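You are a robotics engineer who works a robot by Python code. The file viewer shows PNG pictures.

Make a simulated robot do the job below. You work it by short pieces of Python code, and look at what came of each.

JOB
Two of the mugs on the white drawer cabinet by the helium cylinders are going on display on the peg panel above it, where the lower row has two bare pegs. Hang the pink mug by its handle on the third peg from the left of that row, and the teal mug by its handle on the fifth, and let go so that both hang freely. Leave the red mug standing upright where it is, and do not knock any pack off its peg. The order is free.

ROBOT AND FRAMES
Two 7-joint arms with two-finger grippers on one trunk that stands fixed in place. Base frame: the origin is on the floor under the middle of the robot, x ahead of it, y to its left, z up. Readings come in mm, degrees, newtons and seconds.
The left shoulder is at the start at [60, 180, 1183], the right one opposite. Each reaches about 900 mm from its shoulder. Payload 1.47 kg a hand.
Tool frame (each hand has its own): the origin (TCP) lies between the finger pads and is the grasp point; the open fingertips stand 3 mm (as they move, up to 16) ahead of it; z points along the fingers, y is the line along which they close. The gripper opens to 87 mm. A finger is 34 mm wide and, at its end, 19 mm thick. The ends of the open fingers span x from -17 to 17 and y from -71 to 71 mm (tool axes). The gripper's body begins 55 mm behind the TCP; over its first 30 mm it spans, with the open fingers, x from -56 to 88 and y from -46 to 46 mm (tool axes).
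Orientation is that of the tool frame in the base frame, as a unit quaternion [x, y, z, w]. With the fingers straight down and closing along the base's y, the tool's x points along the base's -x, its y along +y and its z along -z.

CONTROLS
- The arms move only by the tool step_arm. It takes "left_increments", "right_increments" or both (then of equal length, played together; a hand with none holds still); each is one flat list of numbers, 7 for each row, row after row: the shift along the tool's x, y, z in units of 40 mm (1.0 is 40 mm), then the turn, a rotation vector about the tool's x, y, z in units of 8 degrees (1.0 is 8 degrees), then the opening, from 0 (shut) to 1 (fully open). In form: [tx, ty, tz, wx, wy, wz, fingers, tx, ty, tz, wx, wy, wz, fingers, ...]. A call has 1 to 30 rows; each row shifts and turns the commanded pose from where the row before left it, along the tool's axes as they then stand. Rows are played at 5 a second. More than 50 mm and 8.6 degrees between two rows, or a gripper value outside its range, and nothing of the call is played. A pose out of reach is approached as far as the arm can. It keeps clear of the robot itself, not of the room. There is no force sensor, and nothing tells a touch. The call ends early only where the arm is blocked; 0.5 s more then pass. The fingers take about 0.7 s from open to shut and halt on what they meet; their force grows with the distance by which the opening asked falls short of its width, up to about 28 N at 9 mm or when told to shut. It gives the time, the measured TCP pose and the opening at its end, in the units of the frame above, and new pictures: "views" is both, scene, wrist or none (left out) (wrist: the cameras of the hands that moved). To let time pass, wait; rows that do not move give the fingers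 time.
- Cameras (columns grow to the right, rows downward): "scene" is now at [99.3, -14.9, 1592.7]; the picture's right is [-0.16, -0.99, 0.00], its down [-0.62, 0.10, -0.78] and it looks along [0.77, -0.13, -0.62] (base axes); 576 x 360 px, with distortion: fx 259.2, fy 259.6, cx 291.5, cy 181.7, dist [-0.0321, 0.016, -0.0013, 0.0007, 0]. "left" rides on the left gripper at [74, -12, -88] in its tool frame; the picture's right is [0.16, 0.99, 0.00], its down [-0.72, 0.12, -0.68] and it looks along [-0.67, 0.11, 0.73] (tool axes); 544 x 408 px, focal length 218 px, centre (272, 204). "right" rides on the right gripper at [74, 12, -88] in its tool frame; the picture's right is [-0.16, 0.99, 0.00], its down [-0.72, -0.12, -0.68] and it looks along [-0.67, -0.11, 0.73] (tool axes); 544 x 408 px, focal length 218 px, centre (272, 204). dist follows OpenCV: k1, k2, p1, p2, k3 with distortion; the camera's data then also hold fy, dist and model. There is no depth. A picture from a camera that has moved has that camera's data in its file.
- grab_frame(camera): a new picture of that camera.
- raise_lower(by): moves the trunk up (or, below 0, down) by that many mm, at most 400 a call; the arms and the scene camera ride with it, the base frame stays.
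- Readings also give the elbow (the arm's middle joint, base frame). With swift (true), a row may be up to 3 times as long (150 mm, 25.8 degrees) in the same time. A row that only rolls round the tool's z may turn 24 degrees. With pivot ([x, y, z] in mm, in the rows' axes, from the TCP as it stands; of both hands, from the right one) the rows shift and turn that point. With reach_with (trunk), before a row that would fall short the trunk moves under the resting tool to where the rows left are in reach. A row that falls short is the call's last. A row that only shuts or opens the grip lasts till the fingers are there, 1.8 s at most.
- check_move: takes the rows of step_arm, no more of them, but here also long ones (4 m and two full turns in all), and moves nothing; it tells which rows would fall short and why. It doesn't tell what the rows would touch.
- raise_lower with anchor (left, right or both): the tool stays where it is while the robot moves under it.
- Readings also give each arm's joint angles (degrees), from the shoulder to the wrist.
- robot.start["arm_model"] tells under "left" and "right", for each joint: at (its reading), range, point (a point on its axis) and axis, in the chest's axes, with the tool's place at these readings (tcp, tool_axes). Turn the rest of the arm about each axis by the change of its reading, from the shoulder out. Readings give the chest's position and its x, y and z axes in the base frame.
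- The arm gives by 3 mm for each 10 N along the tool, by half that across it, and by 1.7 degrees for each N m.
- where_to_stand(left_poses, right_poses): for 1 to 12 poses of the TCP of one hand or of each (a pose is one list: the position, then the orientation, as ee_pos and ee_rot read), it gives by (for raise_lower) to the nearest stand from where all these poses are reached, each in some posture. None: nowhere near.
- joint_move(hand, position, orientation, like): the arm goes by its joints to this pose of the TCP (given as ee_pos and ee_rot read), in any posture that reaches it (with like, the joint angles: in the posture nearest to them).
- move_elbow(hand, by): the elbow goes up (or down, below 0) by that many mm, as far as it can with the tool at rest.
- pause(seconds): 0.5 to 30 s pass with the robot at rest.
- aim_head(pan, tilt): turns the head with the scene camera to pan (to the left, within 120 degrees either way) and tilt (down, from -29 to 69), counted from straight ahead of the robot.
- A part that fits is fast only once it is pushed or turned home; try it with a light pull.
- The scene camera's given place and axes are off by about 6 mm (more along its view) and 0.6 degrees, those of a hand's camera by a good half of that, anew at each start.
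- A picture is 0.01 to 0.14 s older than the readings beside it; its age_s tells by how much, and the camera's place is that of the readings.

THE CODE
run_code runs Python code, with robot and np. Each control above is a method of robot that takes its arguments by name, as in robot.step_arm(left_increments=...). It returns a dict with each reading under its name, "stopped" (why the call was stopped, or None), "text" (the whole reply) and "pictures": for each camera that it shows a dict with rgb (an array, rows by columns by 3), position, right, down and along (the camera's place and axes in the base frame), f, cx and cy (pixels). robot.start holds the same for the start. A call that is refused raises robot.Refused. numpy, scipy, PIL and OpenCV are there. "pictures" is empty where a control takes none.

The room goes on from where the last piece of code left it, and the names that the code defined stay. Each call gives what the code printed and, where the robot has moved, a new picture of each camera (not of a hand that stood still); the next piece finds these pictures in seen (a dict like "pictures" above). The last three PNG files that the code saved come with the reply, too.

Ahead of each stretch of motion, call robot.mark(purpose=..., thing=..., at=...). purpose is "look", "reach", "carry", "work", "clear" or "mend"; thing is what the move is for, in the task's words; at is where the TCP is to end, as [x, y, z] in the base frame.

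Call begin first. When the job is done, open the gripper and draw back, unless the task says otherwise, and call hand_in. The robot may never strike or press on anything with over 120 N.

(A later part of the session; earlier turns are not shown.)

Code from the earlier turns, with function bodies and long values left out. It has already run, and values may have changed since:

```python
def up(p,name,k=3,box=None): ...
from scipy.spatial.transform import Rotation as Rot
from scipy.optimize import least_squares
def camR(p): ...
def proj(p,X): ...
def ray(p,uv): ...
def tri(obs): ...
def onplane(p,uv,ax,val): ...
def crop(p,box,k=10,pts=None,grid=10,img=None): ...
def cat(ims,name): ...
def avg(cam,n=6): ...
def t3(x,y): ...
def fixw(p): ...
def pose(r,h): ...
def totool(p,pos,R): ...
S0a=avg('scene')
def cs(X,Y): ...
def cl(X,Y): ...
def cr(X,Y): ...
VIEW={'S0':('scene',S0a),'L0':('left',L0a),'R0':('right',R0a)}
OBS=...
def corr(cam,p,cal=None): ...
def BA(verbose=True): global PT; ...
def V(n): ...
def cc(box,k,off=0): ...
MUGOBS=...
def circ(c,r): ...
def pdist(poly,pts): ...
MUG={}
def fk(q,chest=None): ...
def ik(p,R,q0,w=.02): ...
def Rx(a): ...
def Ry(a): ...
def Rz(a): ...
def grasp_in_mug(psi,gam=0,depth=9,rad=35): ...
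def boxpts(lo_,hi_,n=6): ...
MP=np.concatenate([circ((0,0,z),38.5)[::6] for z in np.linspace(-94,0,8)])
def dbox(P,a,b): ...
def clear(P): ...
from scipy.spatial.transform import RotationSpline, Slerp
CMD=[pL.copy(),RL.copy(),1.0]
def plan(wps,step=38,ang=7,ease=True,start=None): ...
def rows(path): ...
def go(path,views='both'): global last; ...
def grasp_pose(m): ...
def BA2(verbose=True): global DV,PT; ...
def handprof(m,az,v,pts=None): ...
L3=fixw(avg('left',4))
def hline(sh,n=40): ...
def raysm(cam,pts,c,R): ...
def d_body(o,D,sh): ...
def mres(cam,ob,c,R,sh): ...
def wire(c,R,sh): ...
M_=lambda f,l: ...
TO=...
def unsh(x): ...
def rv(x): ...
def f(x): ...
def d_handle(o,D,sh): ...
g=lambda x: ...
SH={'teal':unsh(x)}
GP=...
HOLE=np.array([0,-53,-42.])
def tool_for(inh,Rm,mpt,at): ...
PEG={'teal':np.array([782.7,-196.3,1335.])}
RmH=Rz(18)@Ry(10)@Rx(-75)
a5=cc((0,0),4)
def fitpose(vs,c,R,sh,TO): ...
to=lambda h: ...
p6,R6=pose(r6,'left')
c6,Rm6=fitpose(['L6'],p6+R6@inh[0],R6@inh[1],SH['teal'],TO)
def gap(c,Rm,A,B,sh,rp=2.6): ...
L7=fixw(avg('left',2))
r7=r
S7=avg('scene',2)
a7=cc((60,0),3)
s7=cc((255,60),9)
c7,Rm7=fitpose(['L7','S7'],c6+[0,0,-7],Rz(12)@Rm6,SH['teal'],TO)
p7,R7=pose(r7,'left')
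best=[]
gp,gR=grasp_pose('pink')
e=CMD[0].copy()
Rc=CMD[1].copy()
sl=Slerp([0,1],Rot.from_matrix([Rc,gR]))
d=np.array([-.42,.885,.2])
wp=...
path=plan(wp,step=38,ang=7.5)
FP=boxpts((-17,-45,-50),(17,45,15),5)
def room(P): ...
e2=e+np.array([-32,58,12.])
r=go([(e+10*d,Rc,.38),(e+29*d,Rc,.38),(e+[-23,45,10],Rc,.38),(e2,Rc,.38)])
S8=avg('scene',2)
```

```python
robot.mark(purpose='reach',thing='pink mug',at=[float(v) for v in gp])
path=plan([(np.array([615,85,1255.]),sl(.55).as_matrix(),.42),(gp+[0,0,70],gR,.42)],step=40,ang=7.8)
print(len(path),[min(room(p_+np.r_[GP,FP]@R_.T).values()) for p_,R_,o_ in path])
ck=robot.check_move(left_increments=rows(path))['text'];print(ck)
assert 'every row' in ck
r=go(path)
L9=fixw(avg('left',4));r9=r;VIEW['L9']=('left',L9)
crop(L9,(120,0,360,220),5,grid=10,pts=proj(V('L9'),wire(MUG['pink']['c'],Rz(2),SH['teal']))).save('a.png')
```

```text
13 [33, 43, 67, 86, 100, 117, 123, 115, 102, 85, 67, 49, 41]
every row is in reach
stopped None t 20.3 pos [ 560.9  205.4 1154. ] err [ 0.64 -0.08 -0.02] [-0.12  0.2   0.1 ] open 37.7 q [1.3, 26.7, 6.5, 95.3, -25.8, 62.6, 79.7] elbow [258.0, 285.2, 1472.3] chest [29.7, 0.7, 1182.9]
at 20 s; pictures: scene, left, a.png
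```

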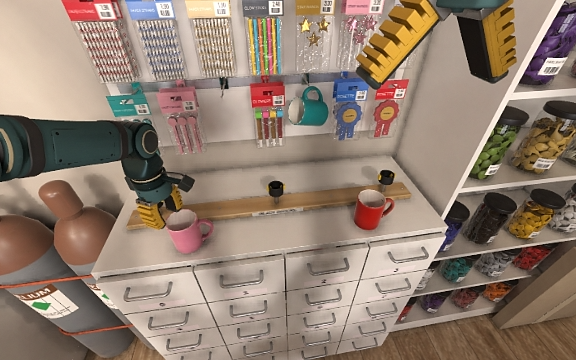

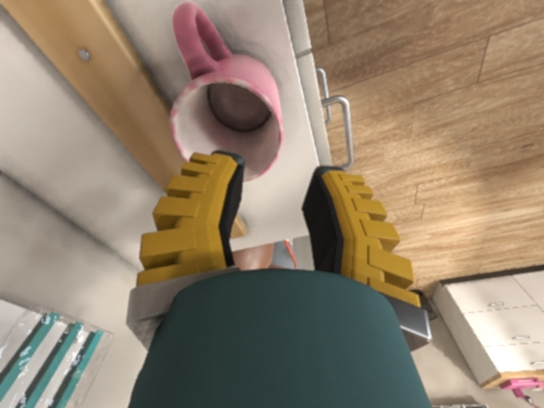

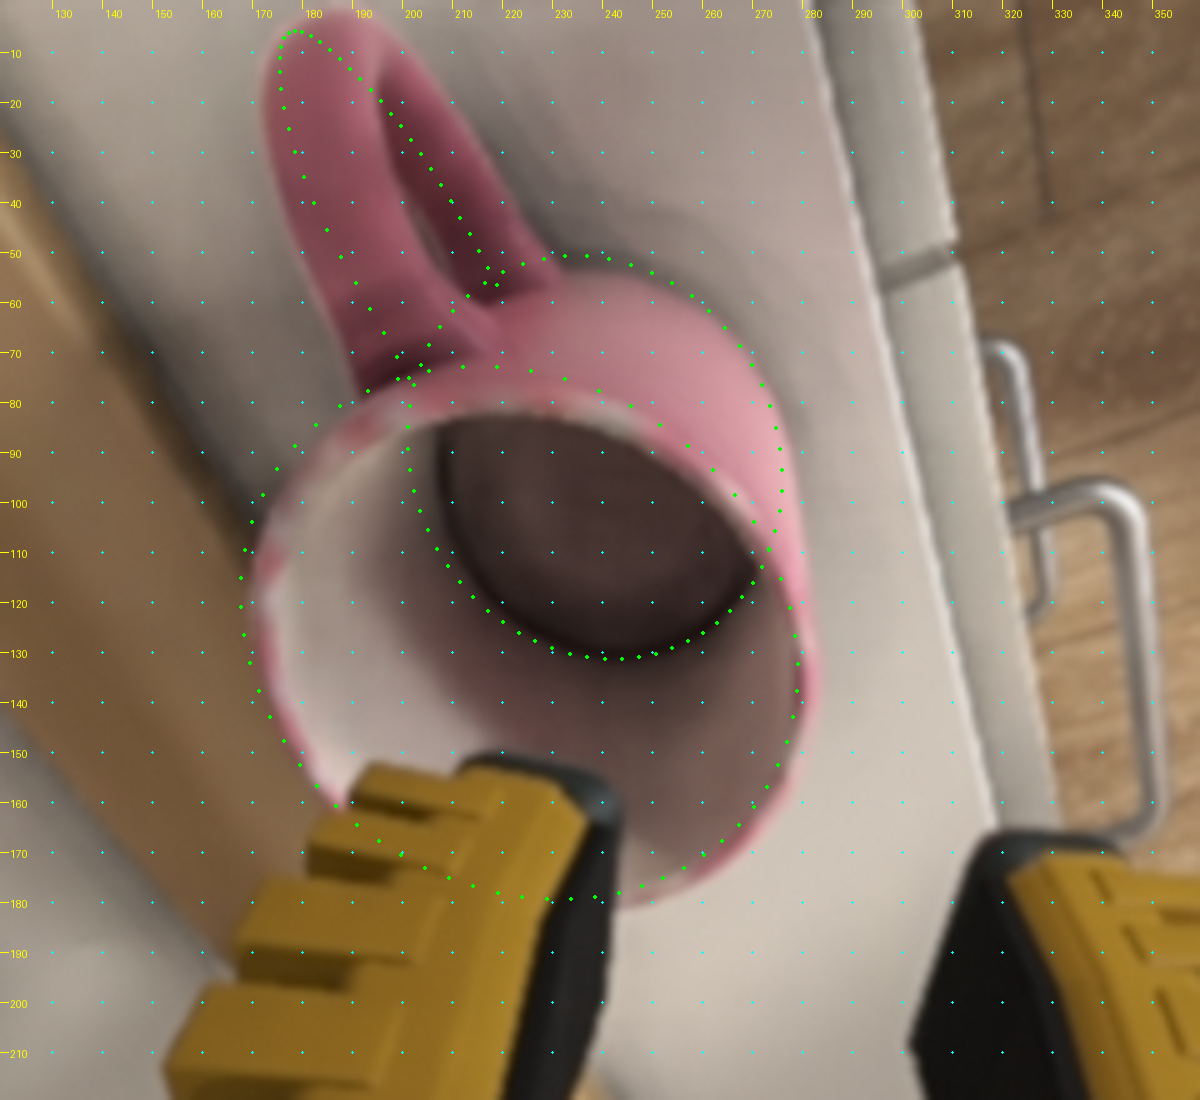

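```python
a9=cc((120,0),5)
MUGOBS['pink']['rim']['L9']=M_(a9,[(267,620),(275,540),(315,475),(380,425),(450,403),(530,398),(610,415),(690,465),(760,535),(800,610),(811,690),(792,780),(745,850),(680,893),(630,903),(320,780),(283,710)])
MUGOBS['pink']['base']['L9']=M_(a9,[(600,270),(660,283),(720,320),(765,380)])
OBS['gap1']['L9']=a9(957,252);OBS['screw2']['L9']=(84.5,54.5)
BA2(['gap1','screw2','peg5tip','peg5bend','peg5root'])
PO={v:dict(hc=MUGOBS['pink']['hand'][v],rim=MUGOBS['pink']['rim'][v],bs=MUGOBS['pink']['base'][v]) for v in('S0','L0','R0')}
PO['L9']=dict(rim=MUGOBS['pink']['rim']['L9'],bs=MUGOBS['pink']['base']['L9'],hs=M_(a9,[(348,365),(310,275),(278,190),(262,105),(280,40),(335,9),(385,25),(440,95),(505,185),(560,265),(398,190),(425,255)]))
def f(x):
    sh=unsh(x);return np.concatenate([x[:9]/6,np.diff(x[:9],2)/2,[(x[9]-4.5)/.5,(x[10]-7.3)/1]]+[mres(V(v),PO[v],x[15:18],Rz(x[14]),sh) for v in PO])
o=least_squares(f,np.r_[np.zeros(9),4.5,7.3,38,38.5,92,0,MUG['pink']['c']],loss='soft_l1',max_nfev=30);xp=o.x;SH['pink']=unsh(xp);print(SH['pink'],xp[14:],np.sqrt(np.mean(o.fun**2)))
```

```text
scene [ 4.04 -1.46 -1.51  0.76 -0.01  0.14] sd [2.21 2.44 1.87 0.19 0.17 0.15]
left [-0.93  0.35  0.09 -0.49  0.21 -0.  ] sd [1.24 1.02 1.18 0.14 0.13 0.15]
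right [-0.83  1.54 -2.87  0.43 -0.12  0.17] sd [1.9  1.9  2.15 0.2  0.18 0.17]
pink [ 591.42  189.97 1096.7    38.1  1005.24   38.43] [1.53 1.08 1.75 0.4  3.01 0.96]
teal [ 590.63 -129.89 1096.05   38.22 1005.65   37.88] [1.37 1.06 1.3  0.3  2.81 0.78]
screw2 [ 701.   110.8 1019.3] [1.6 1.1 1.6] {'S0': [0.2, -0.3], 'L0': [0.1, -0.1], 'L1': [0.2, -0.2], 'L9': [-0.1, 0.1]}
gap1 [513.1 176.4 981.7] [1.5 1.2 2. ] {'S0': [0.4, -0.1], 'L0': [0.1, -0.4], 'R0': [0.1, 0.3], 'L9': [0.0, 0.1]}
peg5tip [ 783.  -194.2 1336.8] [1.8 1.1 1.1] {'S0': [-0.1, 0.3], 'L0': [-0.2, 0.6], 'L5': [-0.2, -0.3], 'L6': [0.2, 0.2]}
peg5bend [ 794.2 -193.7 1328.9] [1.9 1.2 1.2] {'L5': [0.1, 0.1], 'L6': [-0.0, -0.1]}
peg5root [ 907.3 -191.  1331.6] [4.1 1.7 1.3] {'S0': [-0.7, -0.2], 'L5': [0.5, 0.2], 'L6': [-0.2, -0.2]}
{'k': array([[ 37.42, -20.26],
       [ 45.96, -15.79],
       [ 57.05, -14.85],
       [ 66.84, -23.1 ],
       [ 70.88, -38.  ],
       [ 66.12, -55.64],
       [ 55.85, -70.99],
       [ 45.2 , -78.54],
       [ 36.51, -81.54]]), 'b': np.float64(4.551518436534148), 'w': np.float64(7.42259231258603), 'r': np.float64(37.99275903468576), 'R': np.float64(38.49222359807508), 'h': np.float64(95.25762508174545), 'f': 6.0} [   0.34  590.96  190.43 1097.02] 0.7709922619293029
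at 20 s; pictures: none, as the robot has not moved
```

```python
MUG['pink']['c']=xp[15:18].copy();MUG['pink']['az']=-90+xp[14]
gM,GM=grasp_in_mug(120,depth=13,rad=38.3)
gp,gR=grasp_pose('pink');print(gp)
robot.mark(purpose='reach',thing='pink mug',at=[float(v) for v in gp])
path=plan([(gp+[0,0,34],gR,.42),(gp,gR,.42)],step=30)+[(gp,gR,0.)]
r=go(path,views='wrist');L10=fixw(r['pictures']['left']);r10=r
crop(L10,(70,0,360,280),3,grid=20).save('a.png')
```

```text
[ 557.68  209.38 1084.02]
stopped None t 22.3 pos [ 558.2  211.  1087.2] err [0.52 1.62 3.18] [-0.21  0.14  0.08] open 0.2 q [4.5, 31.3, 6.5, 99.7, -29.4, 53.6, 80.1] elbow [277.7, 291.0, 1452.3] chest [29.3, 0.5, 1183.0]
at 22 s; pictures: scene, left, a.png
```

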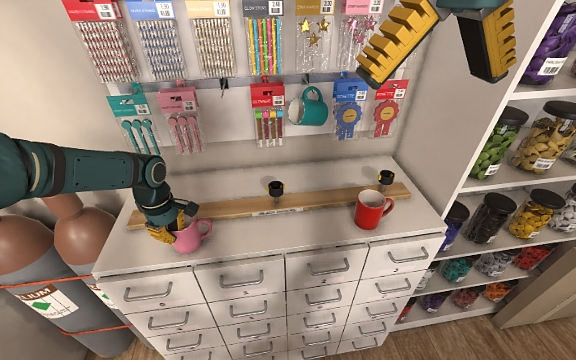

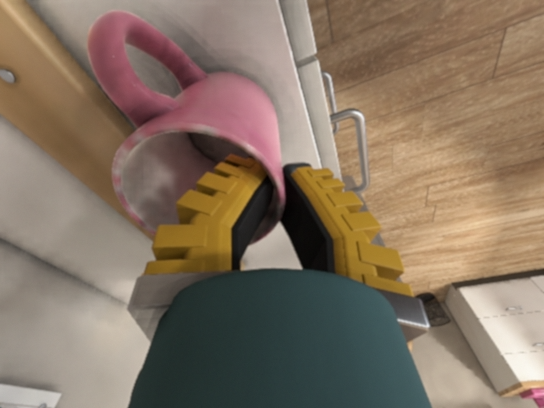

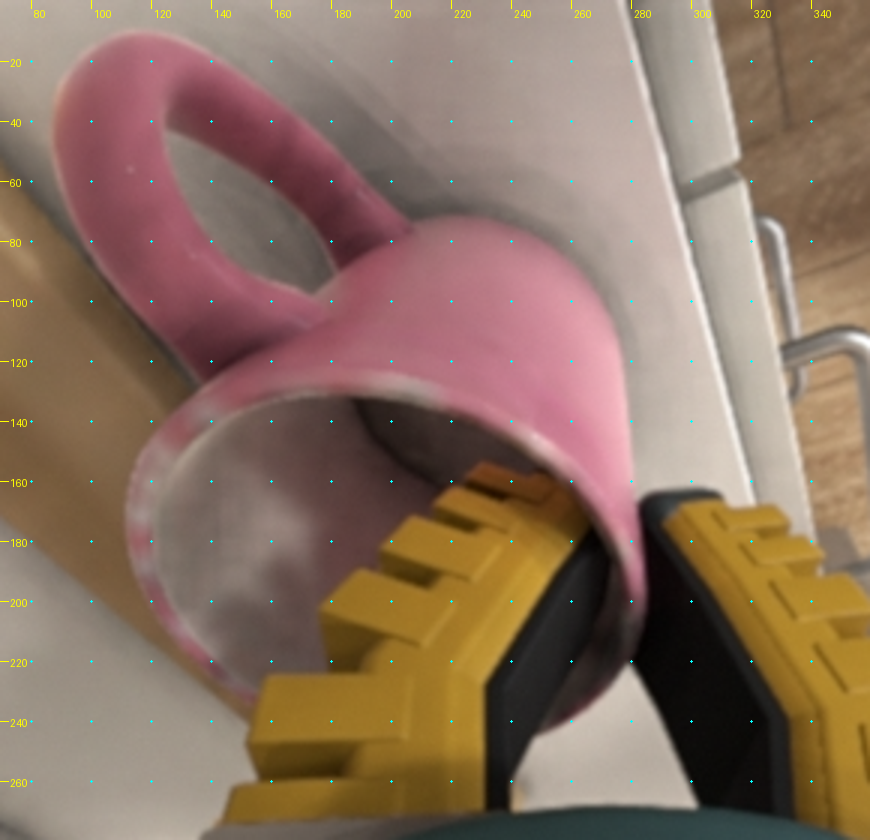

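```python
PEG['pink']=onplane(V('S0'),(220.8,96.3),0,PT['peg5tip'][0]);print(PEG['pink'],onplane(V('S0'),(314,90.9),0,PT['peg5tip'][0]),onplane(V('S0'),(224,80.5),0,907))
inhT=(R6.T@(c6-p6),R6.T@Rm6)
fin=tool_for(inhT,RmH,np.array([0,-63,-40]),[820,PEG['pink'][1],1329])[0];print(fin)
robot.mark(purpose='carry',thing='pink mug',at=[float(v) for v in fin])
r=go([(gp+[0,0,10],gR,0.),(gp+[1,-1,28],gR,0.),(gp+[2,-2,40],gR,0.)],views='wrist')
L11=fixw(avg('left',3));r11=r;VIEW['L11']=('left',L11);p11,R11=pose(r11,'left')
cat([crop(L3,(70,0,360,280),3,grid=20),crop(L11,(70,0,360,280),3,grid=20)],'a.png')
```

```text
[ 783.03   55.55 1338.25] [ 783.03 -194.49 1337.63] [ 907.     51.91 1338.89]
[ 760.54   90.8  1265.29]
stopped None t 23.3 pos [ 558.   208.1 1124.9] err [-1.68  0.72  0.88] [-0.06  0.1   0.08] open 0.2 q [3.2, 28.5, 7.2, 97.3, -27.7, 58.8, 79.0] elbow [269.1, 287.9, 1464.0] chest [29.6, 0.8, 1183.0]
at 23 s; pictures: scene, left, a.png
```

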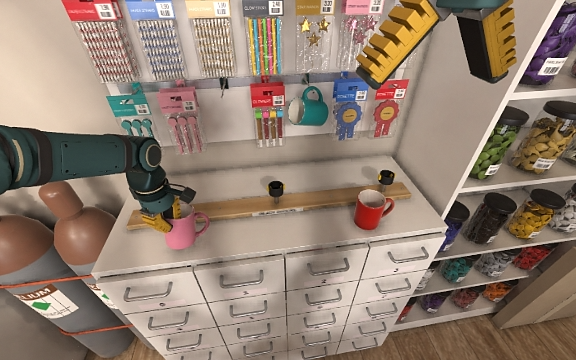

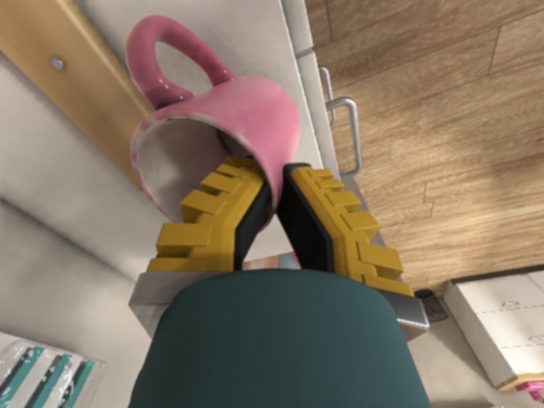

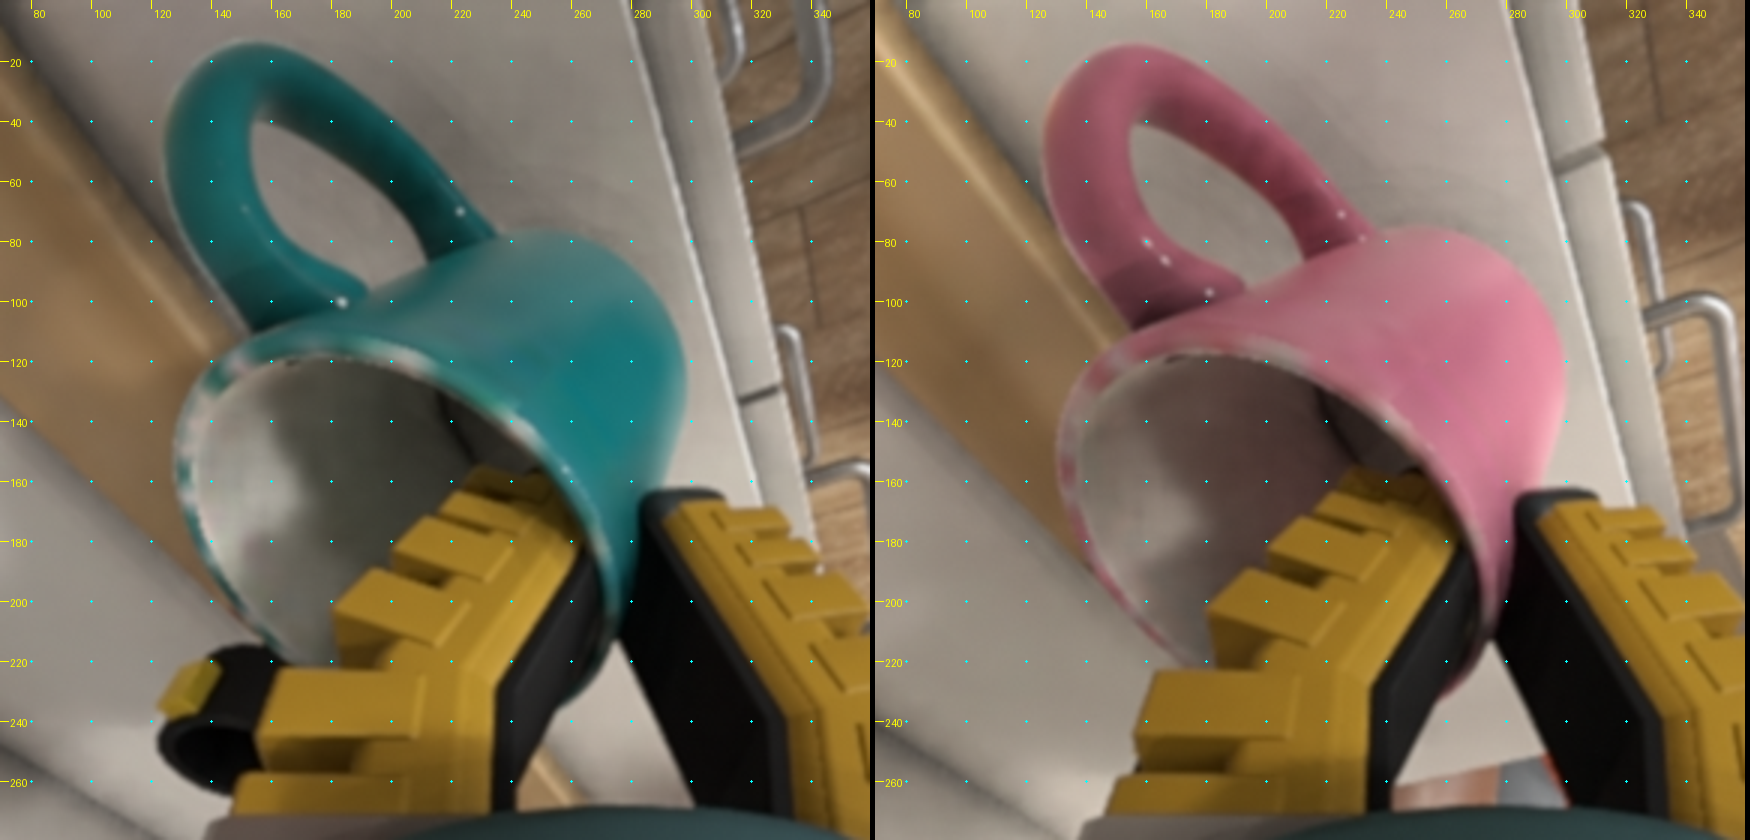

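```python
RmP=Rz(18)@Ry(10)@Rx(-74)
t1,T1,_=tool_for(inhT,RmP,HOLE,PEG['pink']+[-55,0,1]);print(t1)
sl=Slerp([0,1],Rot.from_matrix([CMD[1],T1]))
path=plan([(CMD[0]+(t1-CMD[0])*[.33,.35,.55],sl(.45).as_matrix(),0.),(t1,T1,0.)],step=30,ang=6.5)
print(len(path),[min(v for k,v in room(p_+np.r_[GP,FP,inhT[0]+MP@inhT[1].T]@R_.T).items() if k!='pink') for p_,R_,o_ in path])
ck=robot.check_move(left_increments=rows(path))['text'];print(ck)
assert 'every row' in ck
r=go(path)
L12=fixw(avg('left',4));r12=r;S12=avg('scene',4);VIEW['L12']=('left',L12);VIEW['S12']=('scene',S12)
p12,R12=pose(r12,'left');W=np.r_[wire(p12+R12@inhT[0],R12@inhT[1],SH['teal']),[PEG['pink']]]
crop(L12,(0,0,360,280),4,grid=10,pts=proj(V('L12'),W)).save('a.png')
crop(S12,(165,65,265,165),9,grid=10,pts=proj(V('S12'),W)).save('b.png')
```

```text
[ 670.28   91.77 1286.45]
16 [40, 38, 34, 29, 22, 24, 33, 43, 55, 68, 83, 92, 74, 55, 42, 36]
every row is in reach
stopped None t 26.8 pos [ 671.4   93.5 1287. ] err [1.12 1.73 0.55] [0.34 0.13 0.3 ] open 0.2 q [33.3, 37.9, 44.5, 89.9, 50.6, 37.9, 44.3] elbow [279.9, 380.8, 1398.1] chest [29.9, 0.7, 1183.1]
at 27 s; pictures: scene, left, a.png, b.png
```

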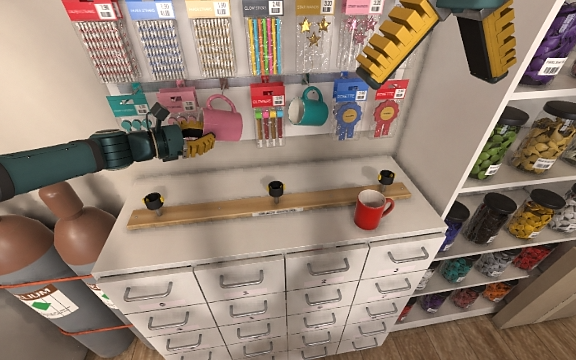

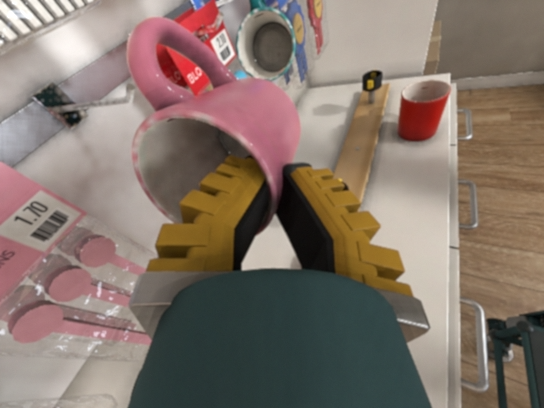

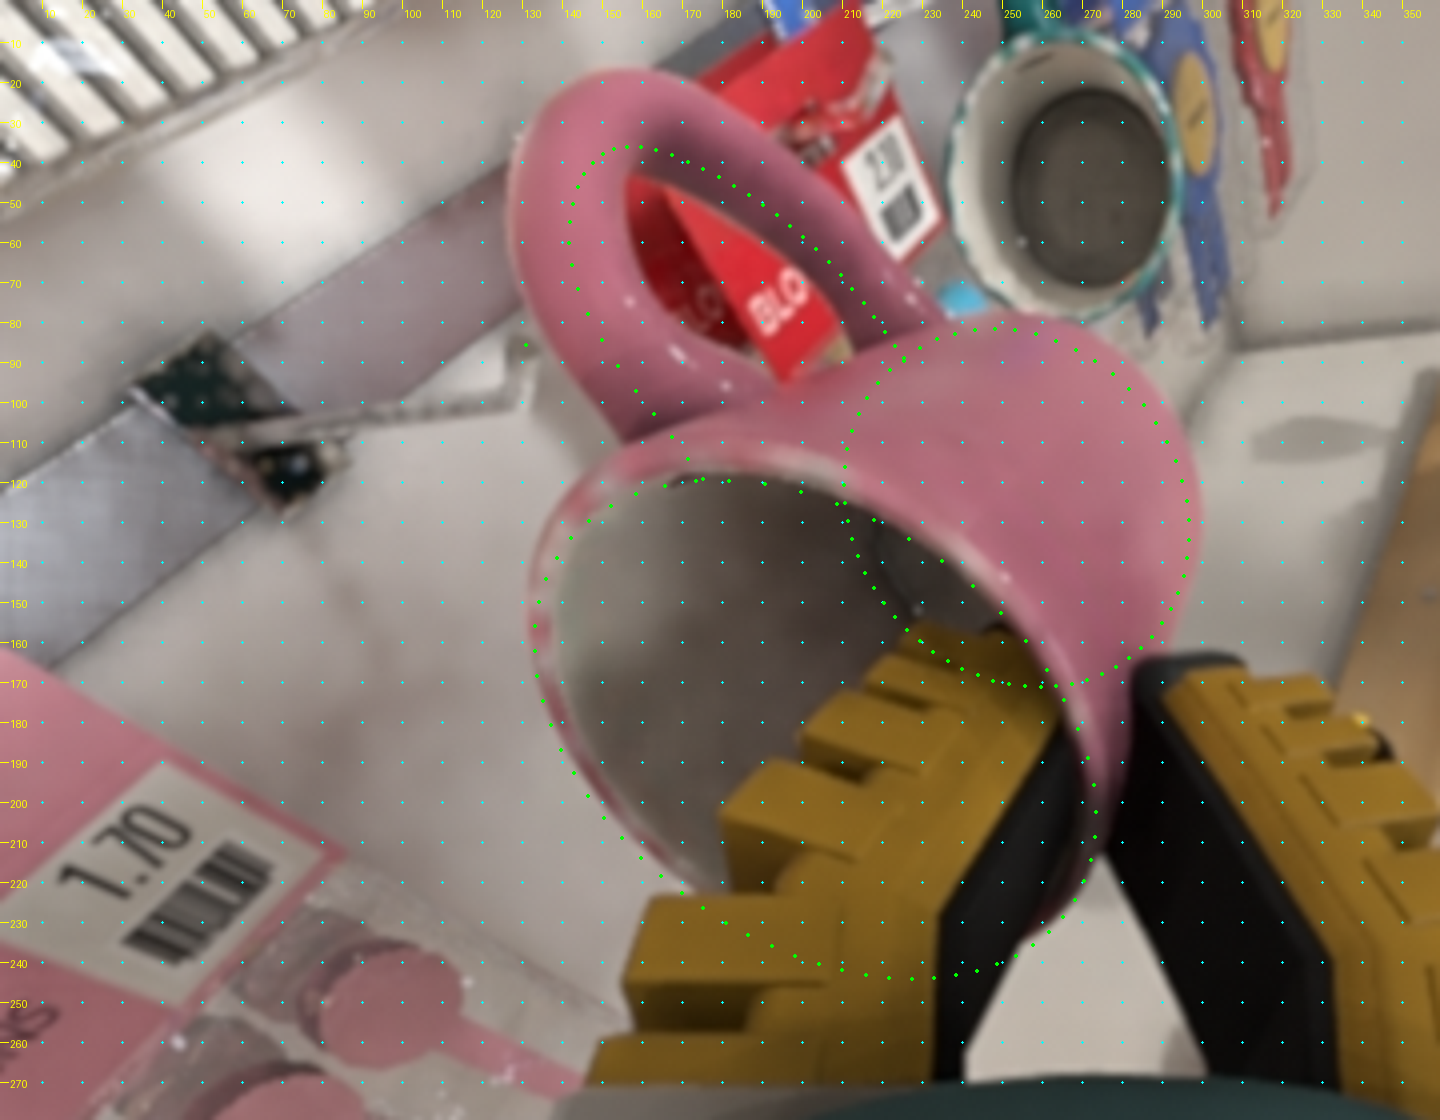

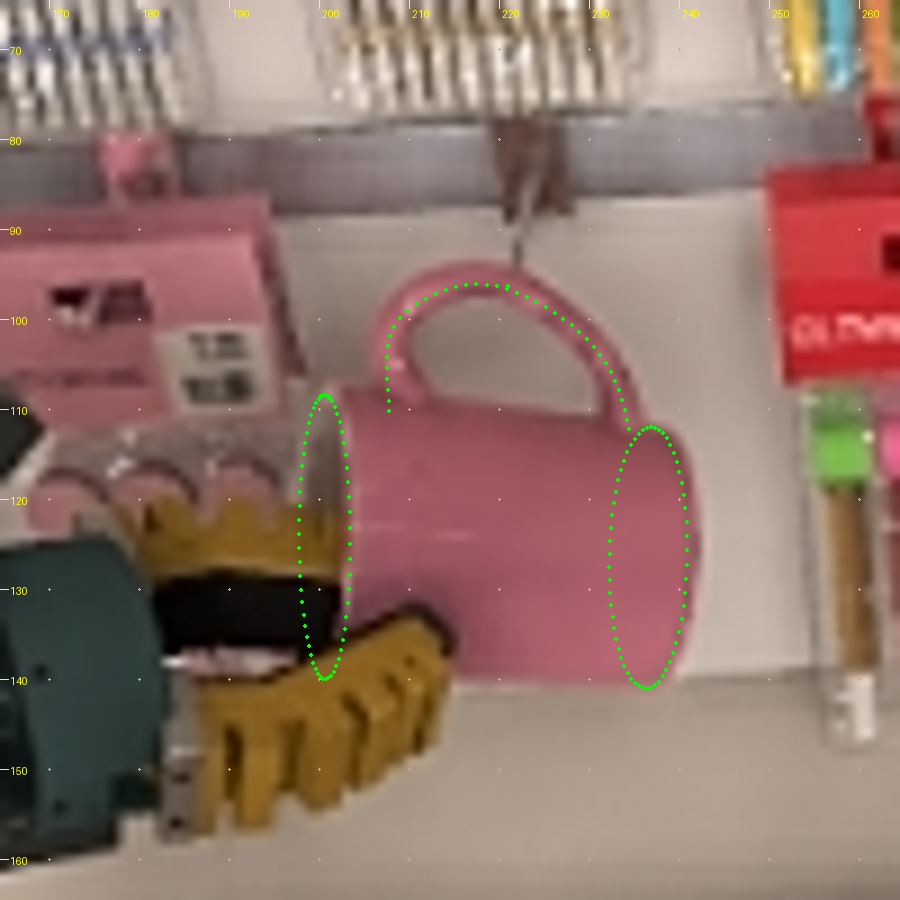

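```python
s12=cc((165,65),9)
PO['L12']=dict(hs=M_(a5,[(625,440),(567,365),(520,290),(506,210),(522,135),(565,85),(625,67),(700,92),(790,162),(870,237),(945,322),(625,200),(633,265),(670,325),(725,353),(690,195),(770,243),(828,300),(850,350)]),
 rim=M_(a5,[(541,625),(552,545),(612,478),(700,458),(815,472),(925,523),(1015,600),(1070,695),(1095,790),(552,710),(610,820)]),bs=M_(a5,[(1000,310),(1080,327),(1160,398),(1202,500),(1188,600),(820,372)]))
PO['S12']=dict(hc=M_(s12,[(395,365),(398,325),(430,288),(480,277),(540,297),(595,350),(620,405)]),bs=M_(s12,[(685,450),(700,540),(692,630),(650,690),(520,683),(500,404)]),rim=M_(s12,[(345,430),(350,520),(345,610),(303,450)]))
cP,RP=fitpose(['L12','S12'],p12+R12@inhT[0],R12@inhT[1],SH['pink'],PO)
tip=tri([(V('L12'),a5(521,347)),(V('S0'),(220.8,96.0))]);print(tip,onplane(V('L12'),a5(521,347),0,783),onplane(V('L12'),a5(518,402),0,794.2),onplane(V('L12'),a5(232,432),0,907.3))
print('hole',cP+RP@HOLE,'axis',RP[:,2])
print('pack corner',tri([(V('L12'),a5(348,855)),(V('S12'),s12(280,418))]))
crop(L12,(100,70,150,115),14).save('a.png')
```

```text
fit [-0.8  -0.88  2.09  0.33  0.16 -0.64] 0.987386764323003
(array([ 784.67,   55.57, 1338.29]), [[-0.2, -0.2], [0.0, 0.1]]) [ 783.     56.48 1338.49] [ 794.2    57.51 1330.33] [ 907.3    59.82 1333.91]
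hole [ 728.21   55.91 1341.18] axis [-0.24  0.93  0.28]
pack corner (array([ 811.1 ,  133.94, 1290.91]), [[-0.3, -0.2], [0.0, 0.1]])
at 27 s; pictures: a.png
```

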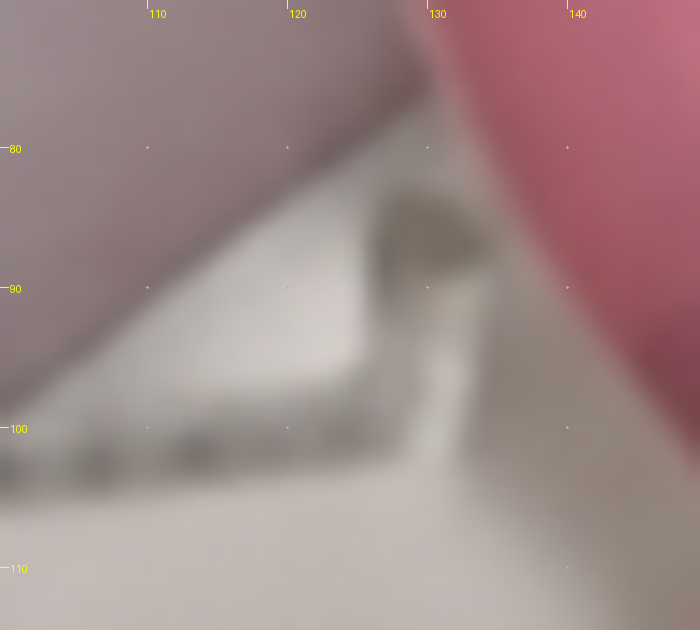

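```python
h0=cP+RP@HOLE;base=CMD[0].copy();Rc=CMD[1].copy()
path=[(to(h),Rc,0.) for h in[(736,56,1340.6),(751,56,1339.5),(766,56,1338.3),(780,56,1336.8),(793,56,1334.6),(805,56,1332),(815,56,1329),(820,56,1325),(821,56,1321.5)]]
ck=robot.check_move(left_increments=rows(path))['text'];print(ck)
assert 'every row' in ck
robot.mark(purpose='carry',thing='pink mug',at=[float(v) for v in path[-1][0]])
r=go(path)
L13=fixw(avg('left',3));r13=r;S13=avg('scene',3);VIEW['L13']=('left',L13);VIEW['S13']=('scene',S13)
crop(L13,(60,0,360,280),4,grid=10).save('a.png')
crop(S13,(175,60,275,160),9,grid=10).save('b.png')
```

```text
every row is in reach
stopped None t 29.0 pos [ 763.2   91.1 1266.3] err [ 0.13 -0.76 -0.46] [-0.03 -0.02 -0.05] open 0.2 q [21.1, 51.5, 35.1, 63.7, 41.8, 46.1, 53.9] elbow [350.3, 334.0, 1344.9] chest [29.8, 0.7, 1183.1]
at 29 s; pictures: scene, left, a.png, b.png
```

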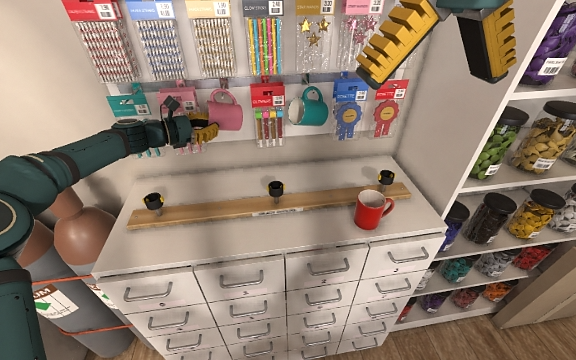

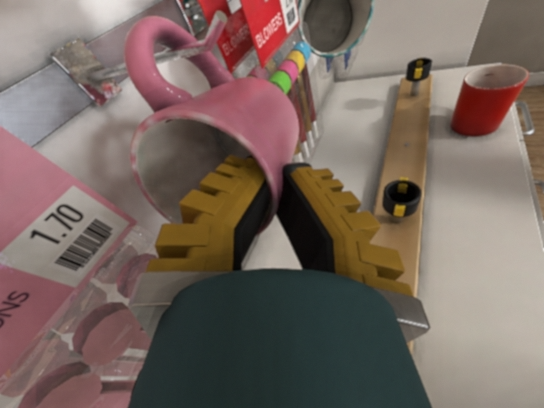

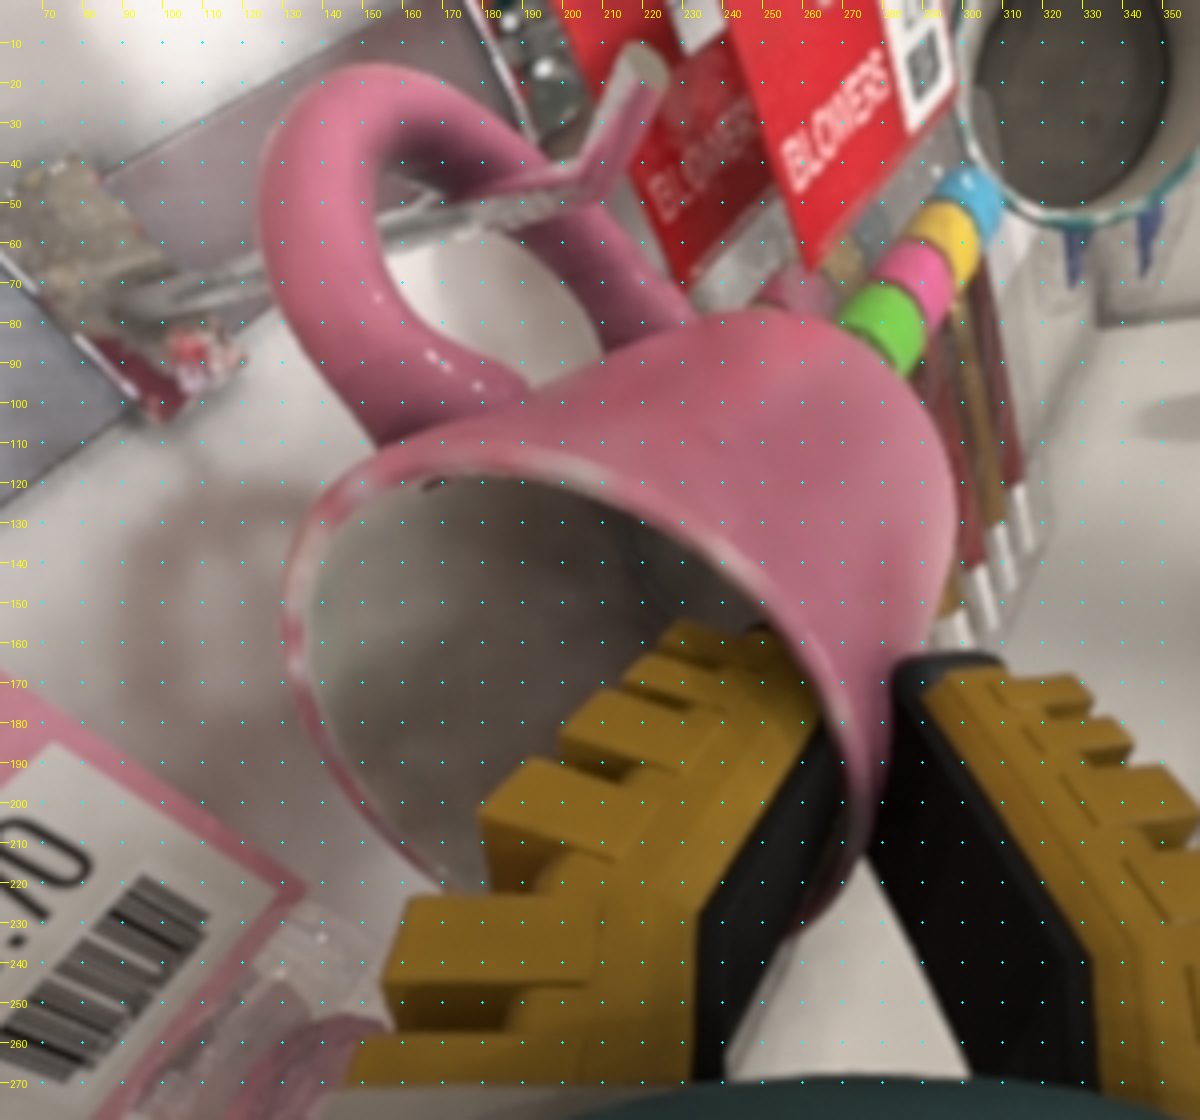

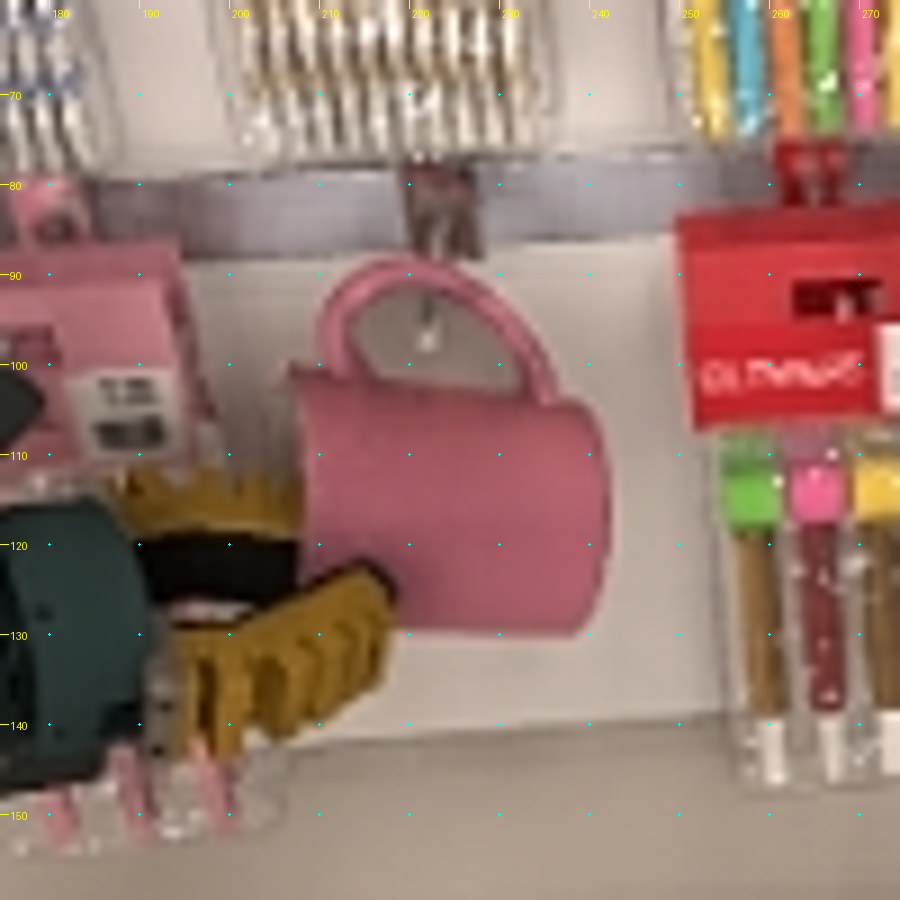

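```python
e=CMD[0]+[.5,0,-1.5];Rc=CMD[1].copy();e2=e+np.array([-105,105,25.])
robot.mark(purpose='clear',thing='pink mug',at=[float(v) for v in e2])
r=go([(e,Rc,0.),(e,Rc,.15),(e,Rc,.3),(e,Rc,.38)])
L14=fixw(avg('left',2));S14=avg('scene',2)
cat([crop(L14,(60,0,400,280),3,grid=10),crop(S14,(175,60,275,160),8,grid=0)],'a.png')
```

```text
stopped None t 30.8 pos [ 764.4   92.1 1266.7] err [0.83 0.24 1.44] [ 0.03 -0.08  0.02] open 35.3 q [21.0, 51.6, 35.1, 63.7, 41.8, 45.9, 53.8] elbow [352.5, 332.3, 1341.9] chest [29.5, 0.7, 1183.2]
at 31 s; pictures: scene, left, a.png
```

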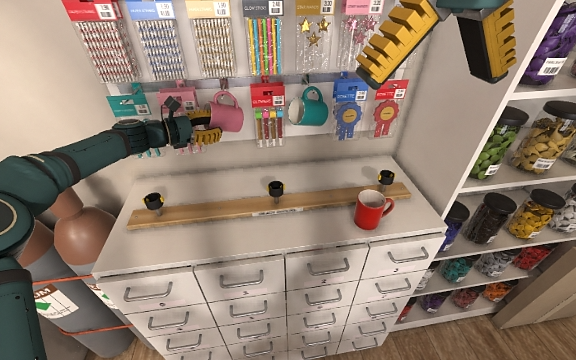

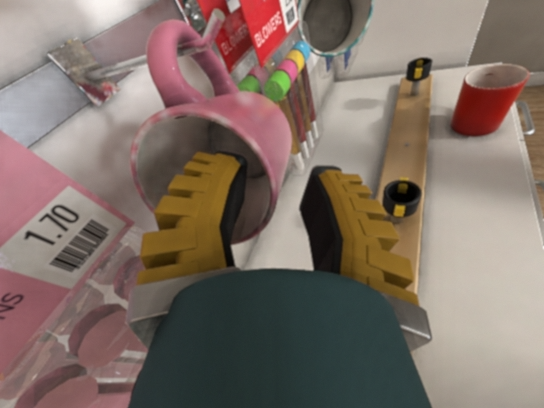

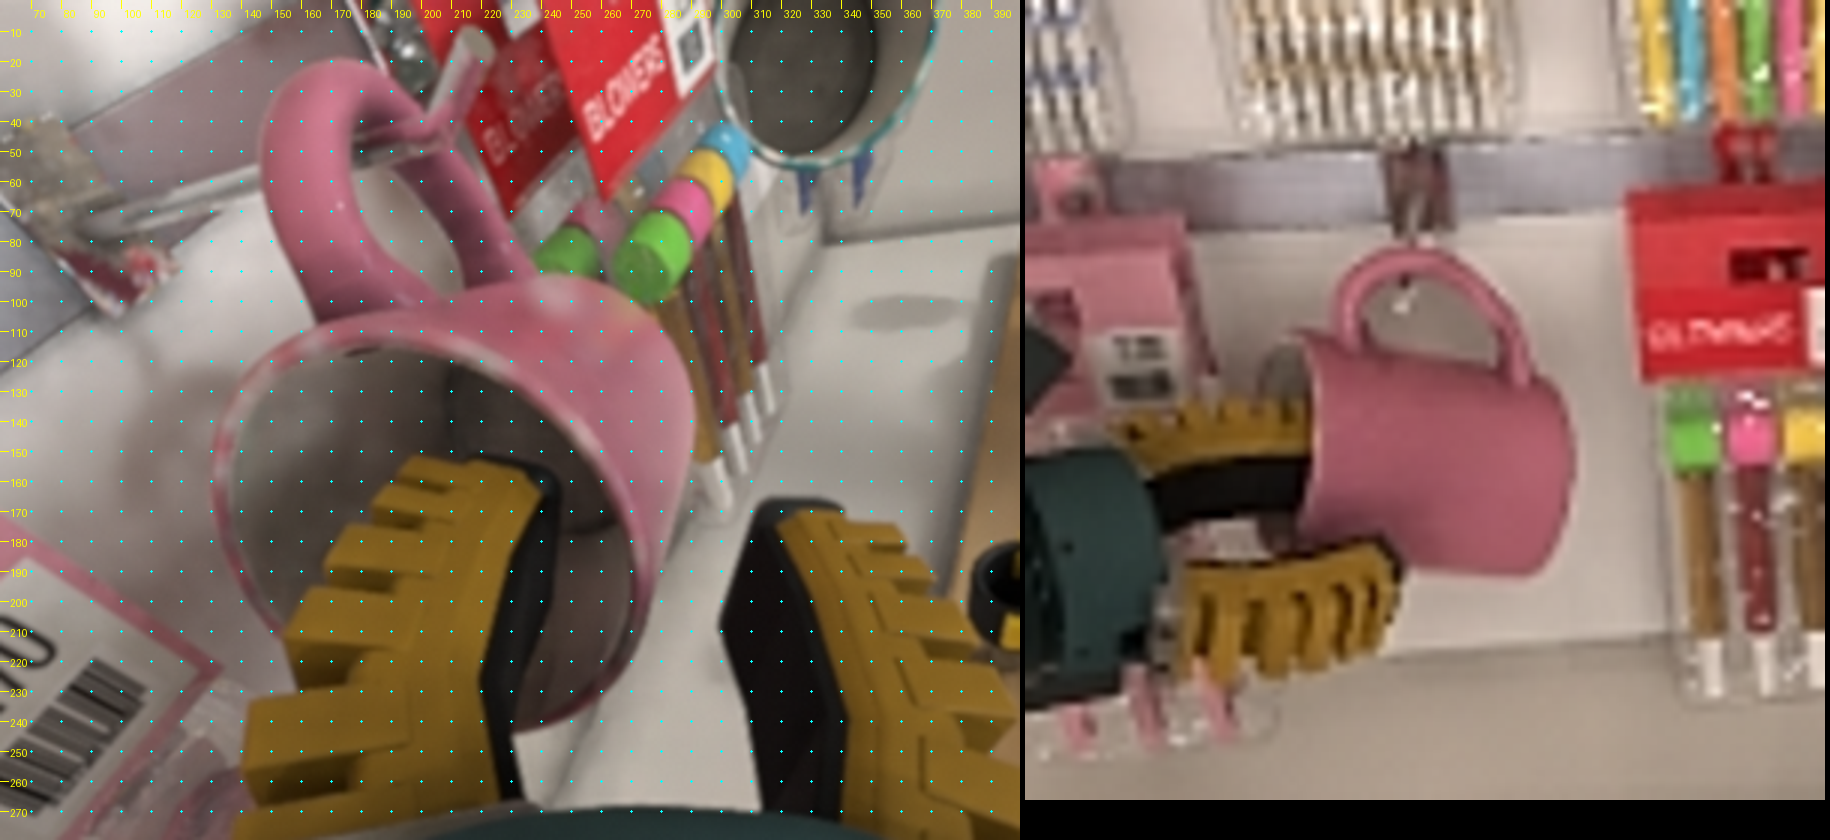

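```python
e2=e+np.array([-150,120,25.])
robot.mark(purpose='clear',thing='pink mug',at=[float(v) for v in e2])
path=[(e+10*d,Rc,.38),(e+29*d,Rc,.38),(e+[-28,50,11],Rc,.38),(e+[-52,74,15],Rc,.42),(e+[-84,94,19],Rc,.6),(e+[-118,109,22],Rc,.85),(e+[-140,117,24],Rc,1.),(e2,Rc,1.)]
print([room(p_+np.r_[GP,FP]@R_.T) for p_,R_,o_ in path[:4]])
ck=robot.check_move(left_increments=rows(path))['text'];print(ck)
assert 'every row' in ck
r=go(path)
SE=avg('scene',4)
cat([crop(S0a,(85,0,455,270),2,grid=0),crop(SE,(85,0,455,270),2,grid=0)],'a.png')
crop(SE,(150,55,410,165),7,grid=0).save('b.png')
```

```text
[{'pegs': 22, 'packs': 11, 'upper': 75, 'pink': 146, 'board': 119}, {'pegs': 21, 'packs': 11, 'upper': 75, 'pink': 145, 'board': 123}, {'pegs': 26, 'packs': 27, 'upper': 77, 'pink': 143, 'board': 128}, {'pegs': 36, 'packs': 51, 'upper': 89, 'pink': 139, 'board': 132}]
every row is in reach
stopped None t 33.3 pos [ 614.   210.7 1290.7] err [ 0.43 -1.16  0.44] [-0.01 -0.18 -0.23] open 87.0 q [49.3, 28.8, 44.4, 94.9, 52.9, 53.6, 40.6] elbow [207.5, 410.0, 1423.7] chest [30.6, 0.3, 1182.2]
at 33 s; pictures: scene, left, a.png, b.png
```

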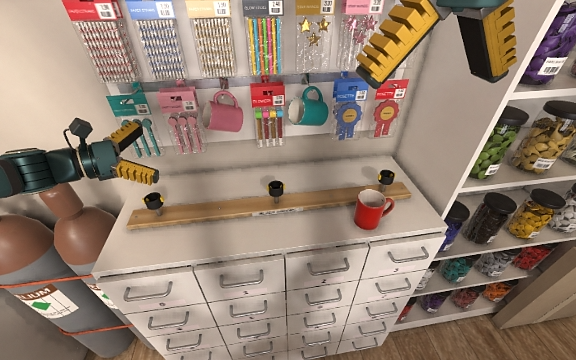

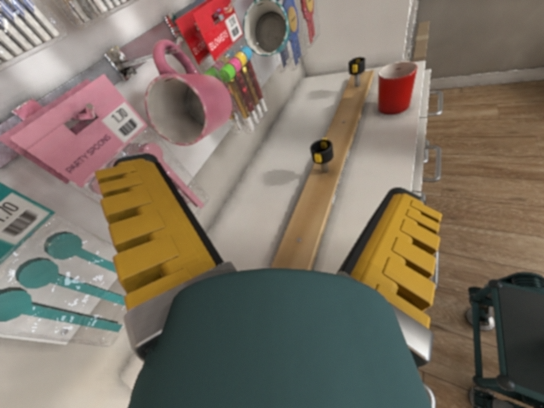

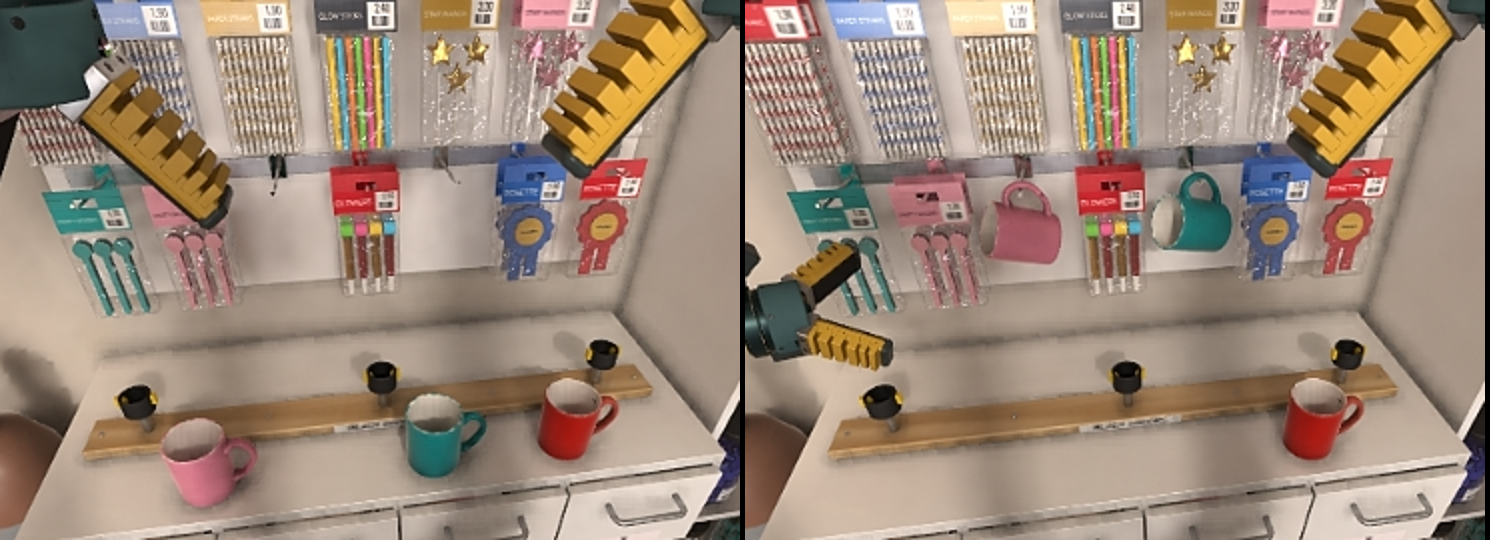

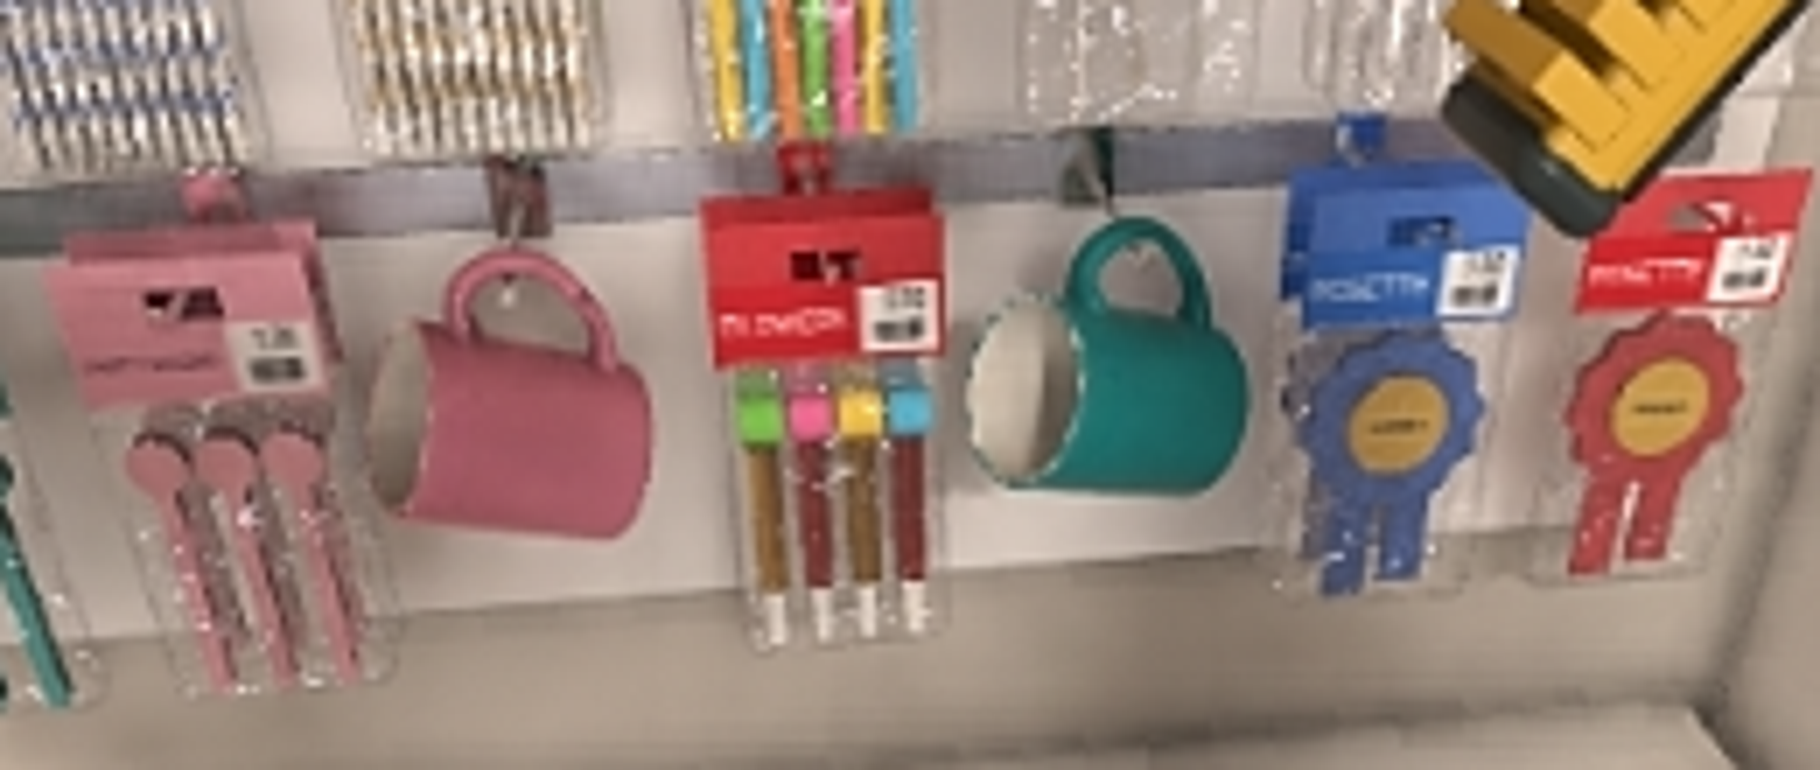

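```python
import time
A=fixw(avg('left',2));time.sleep(2.4);B=fixw(avg('left',2));SF=avg('scene',3)
cat([crop(A,(90,0,330,160),4,grid=0),crop(B,(90,0,330,160),4,grid=0)],'a.png')
cat([crop(SE,(190,70,340,145),6,grid=0),crop(SF,(190,70,340,145),6,grid=0)],'b.png')
```

```text
at 33 s; pictures: a.png, b.png
```

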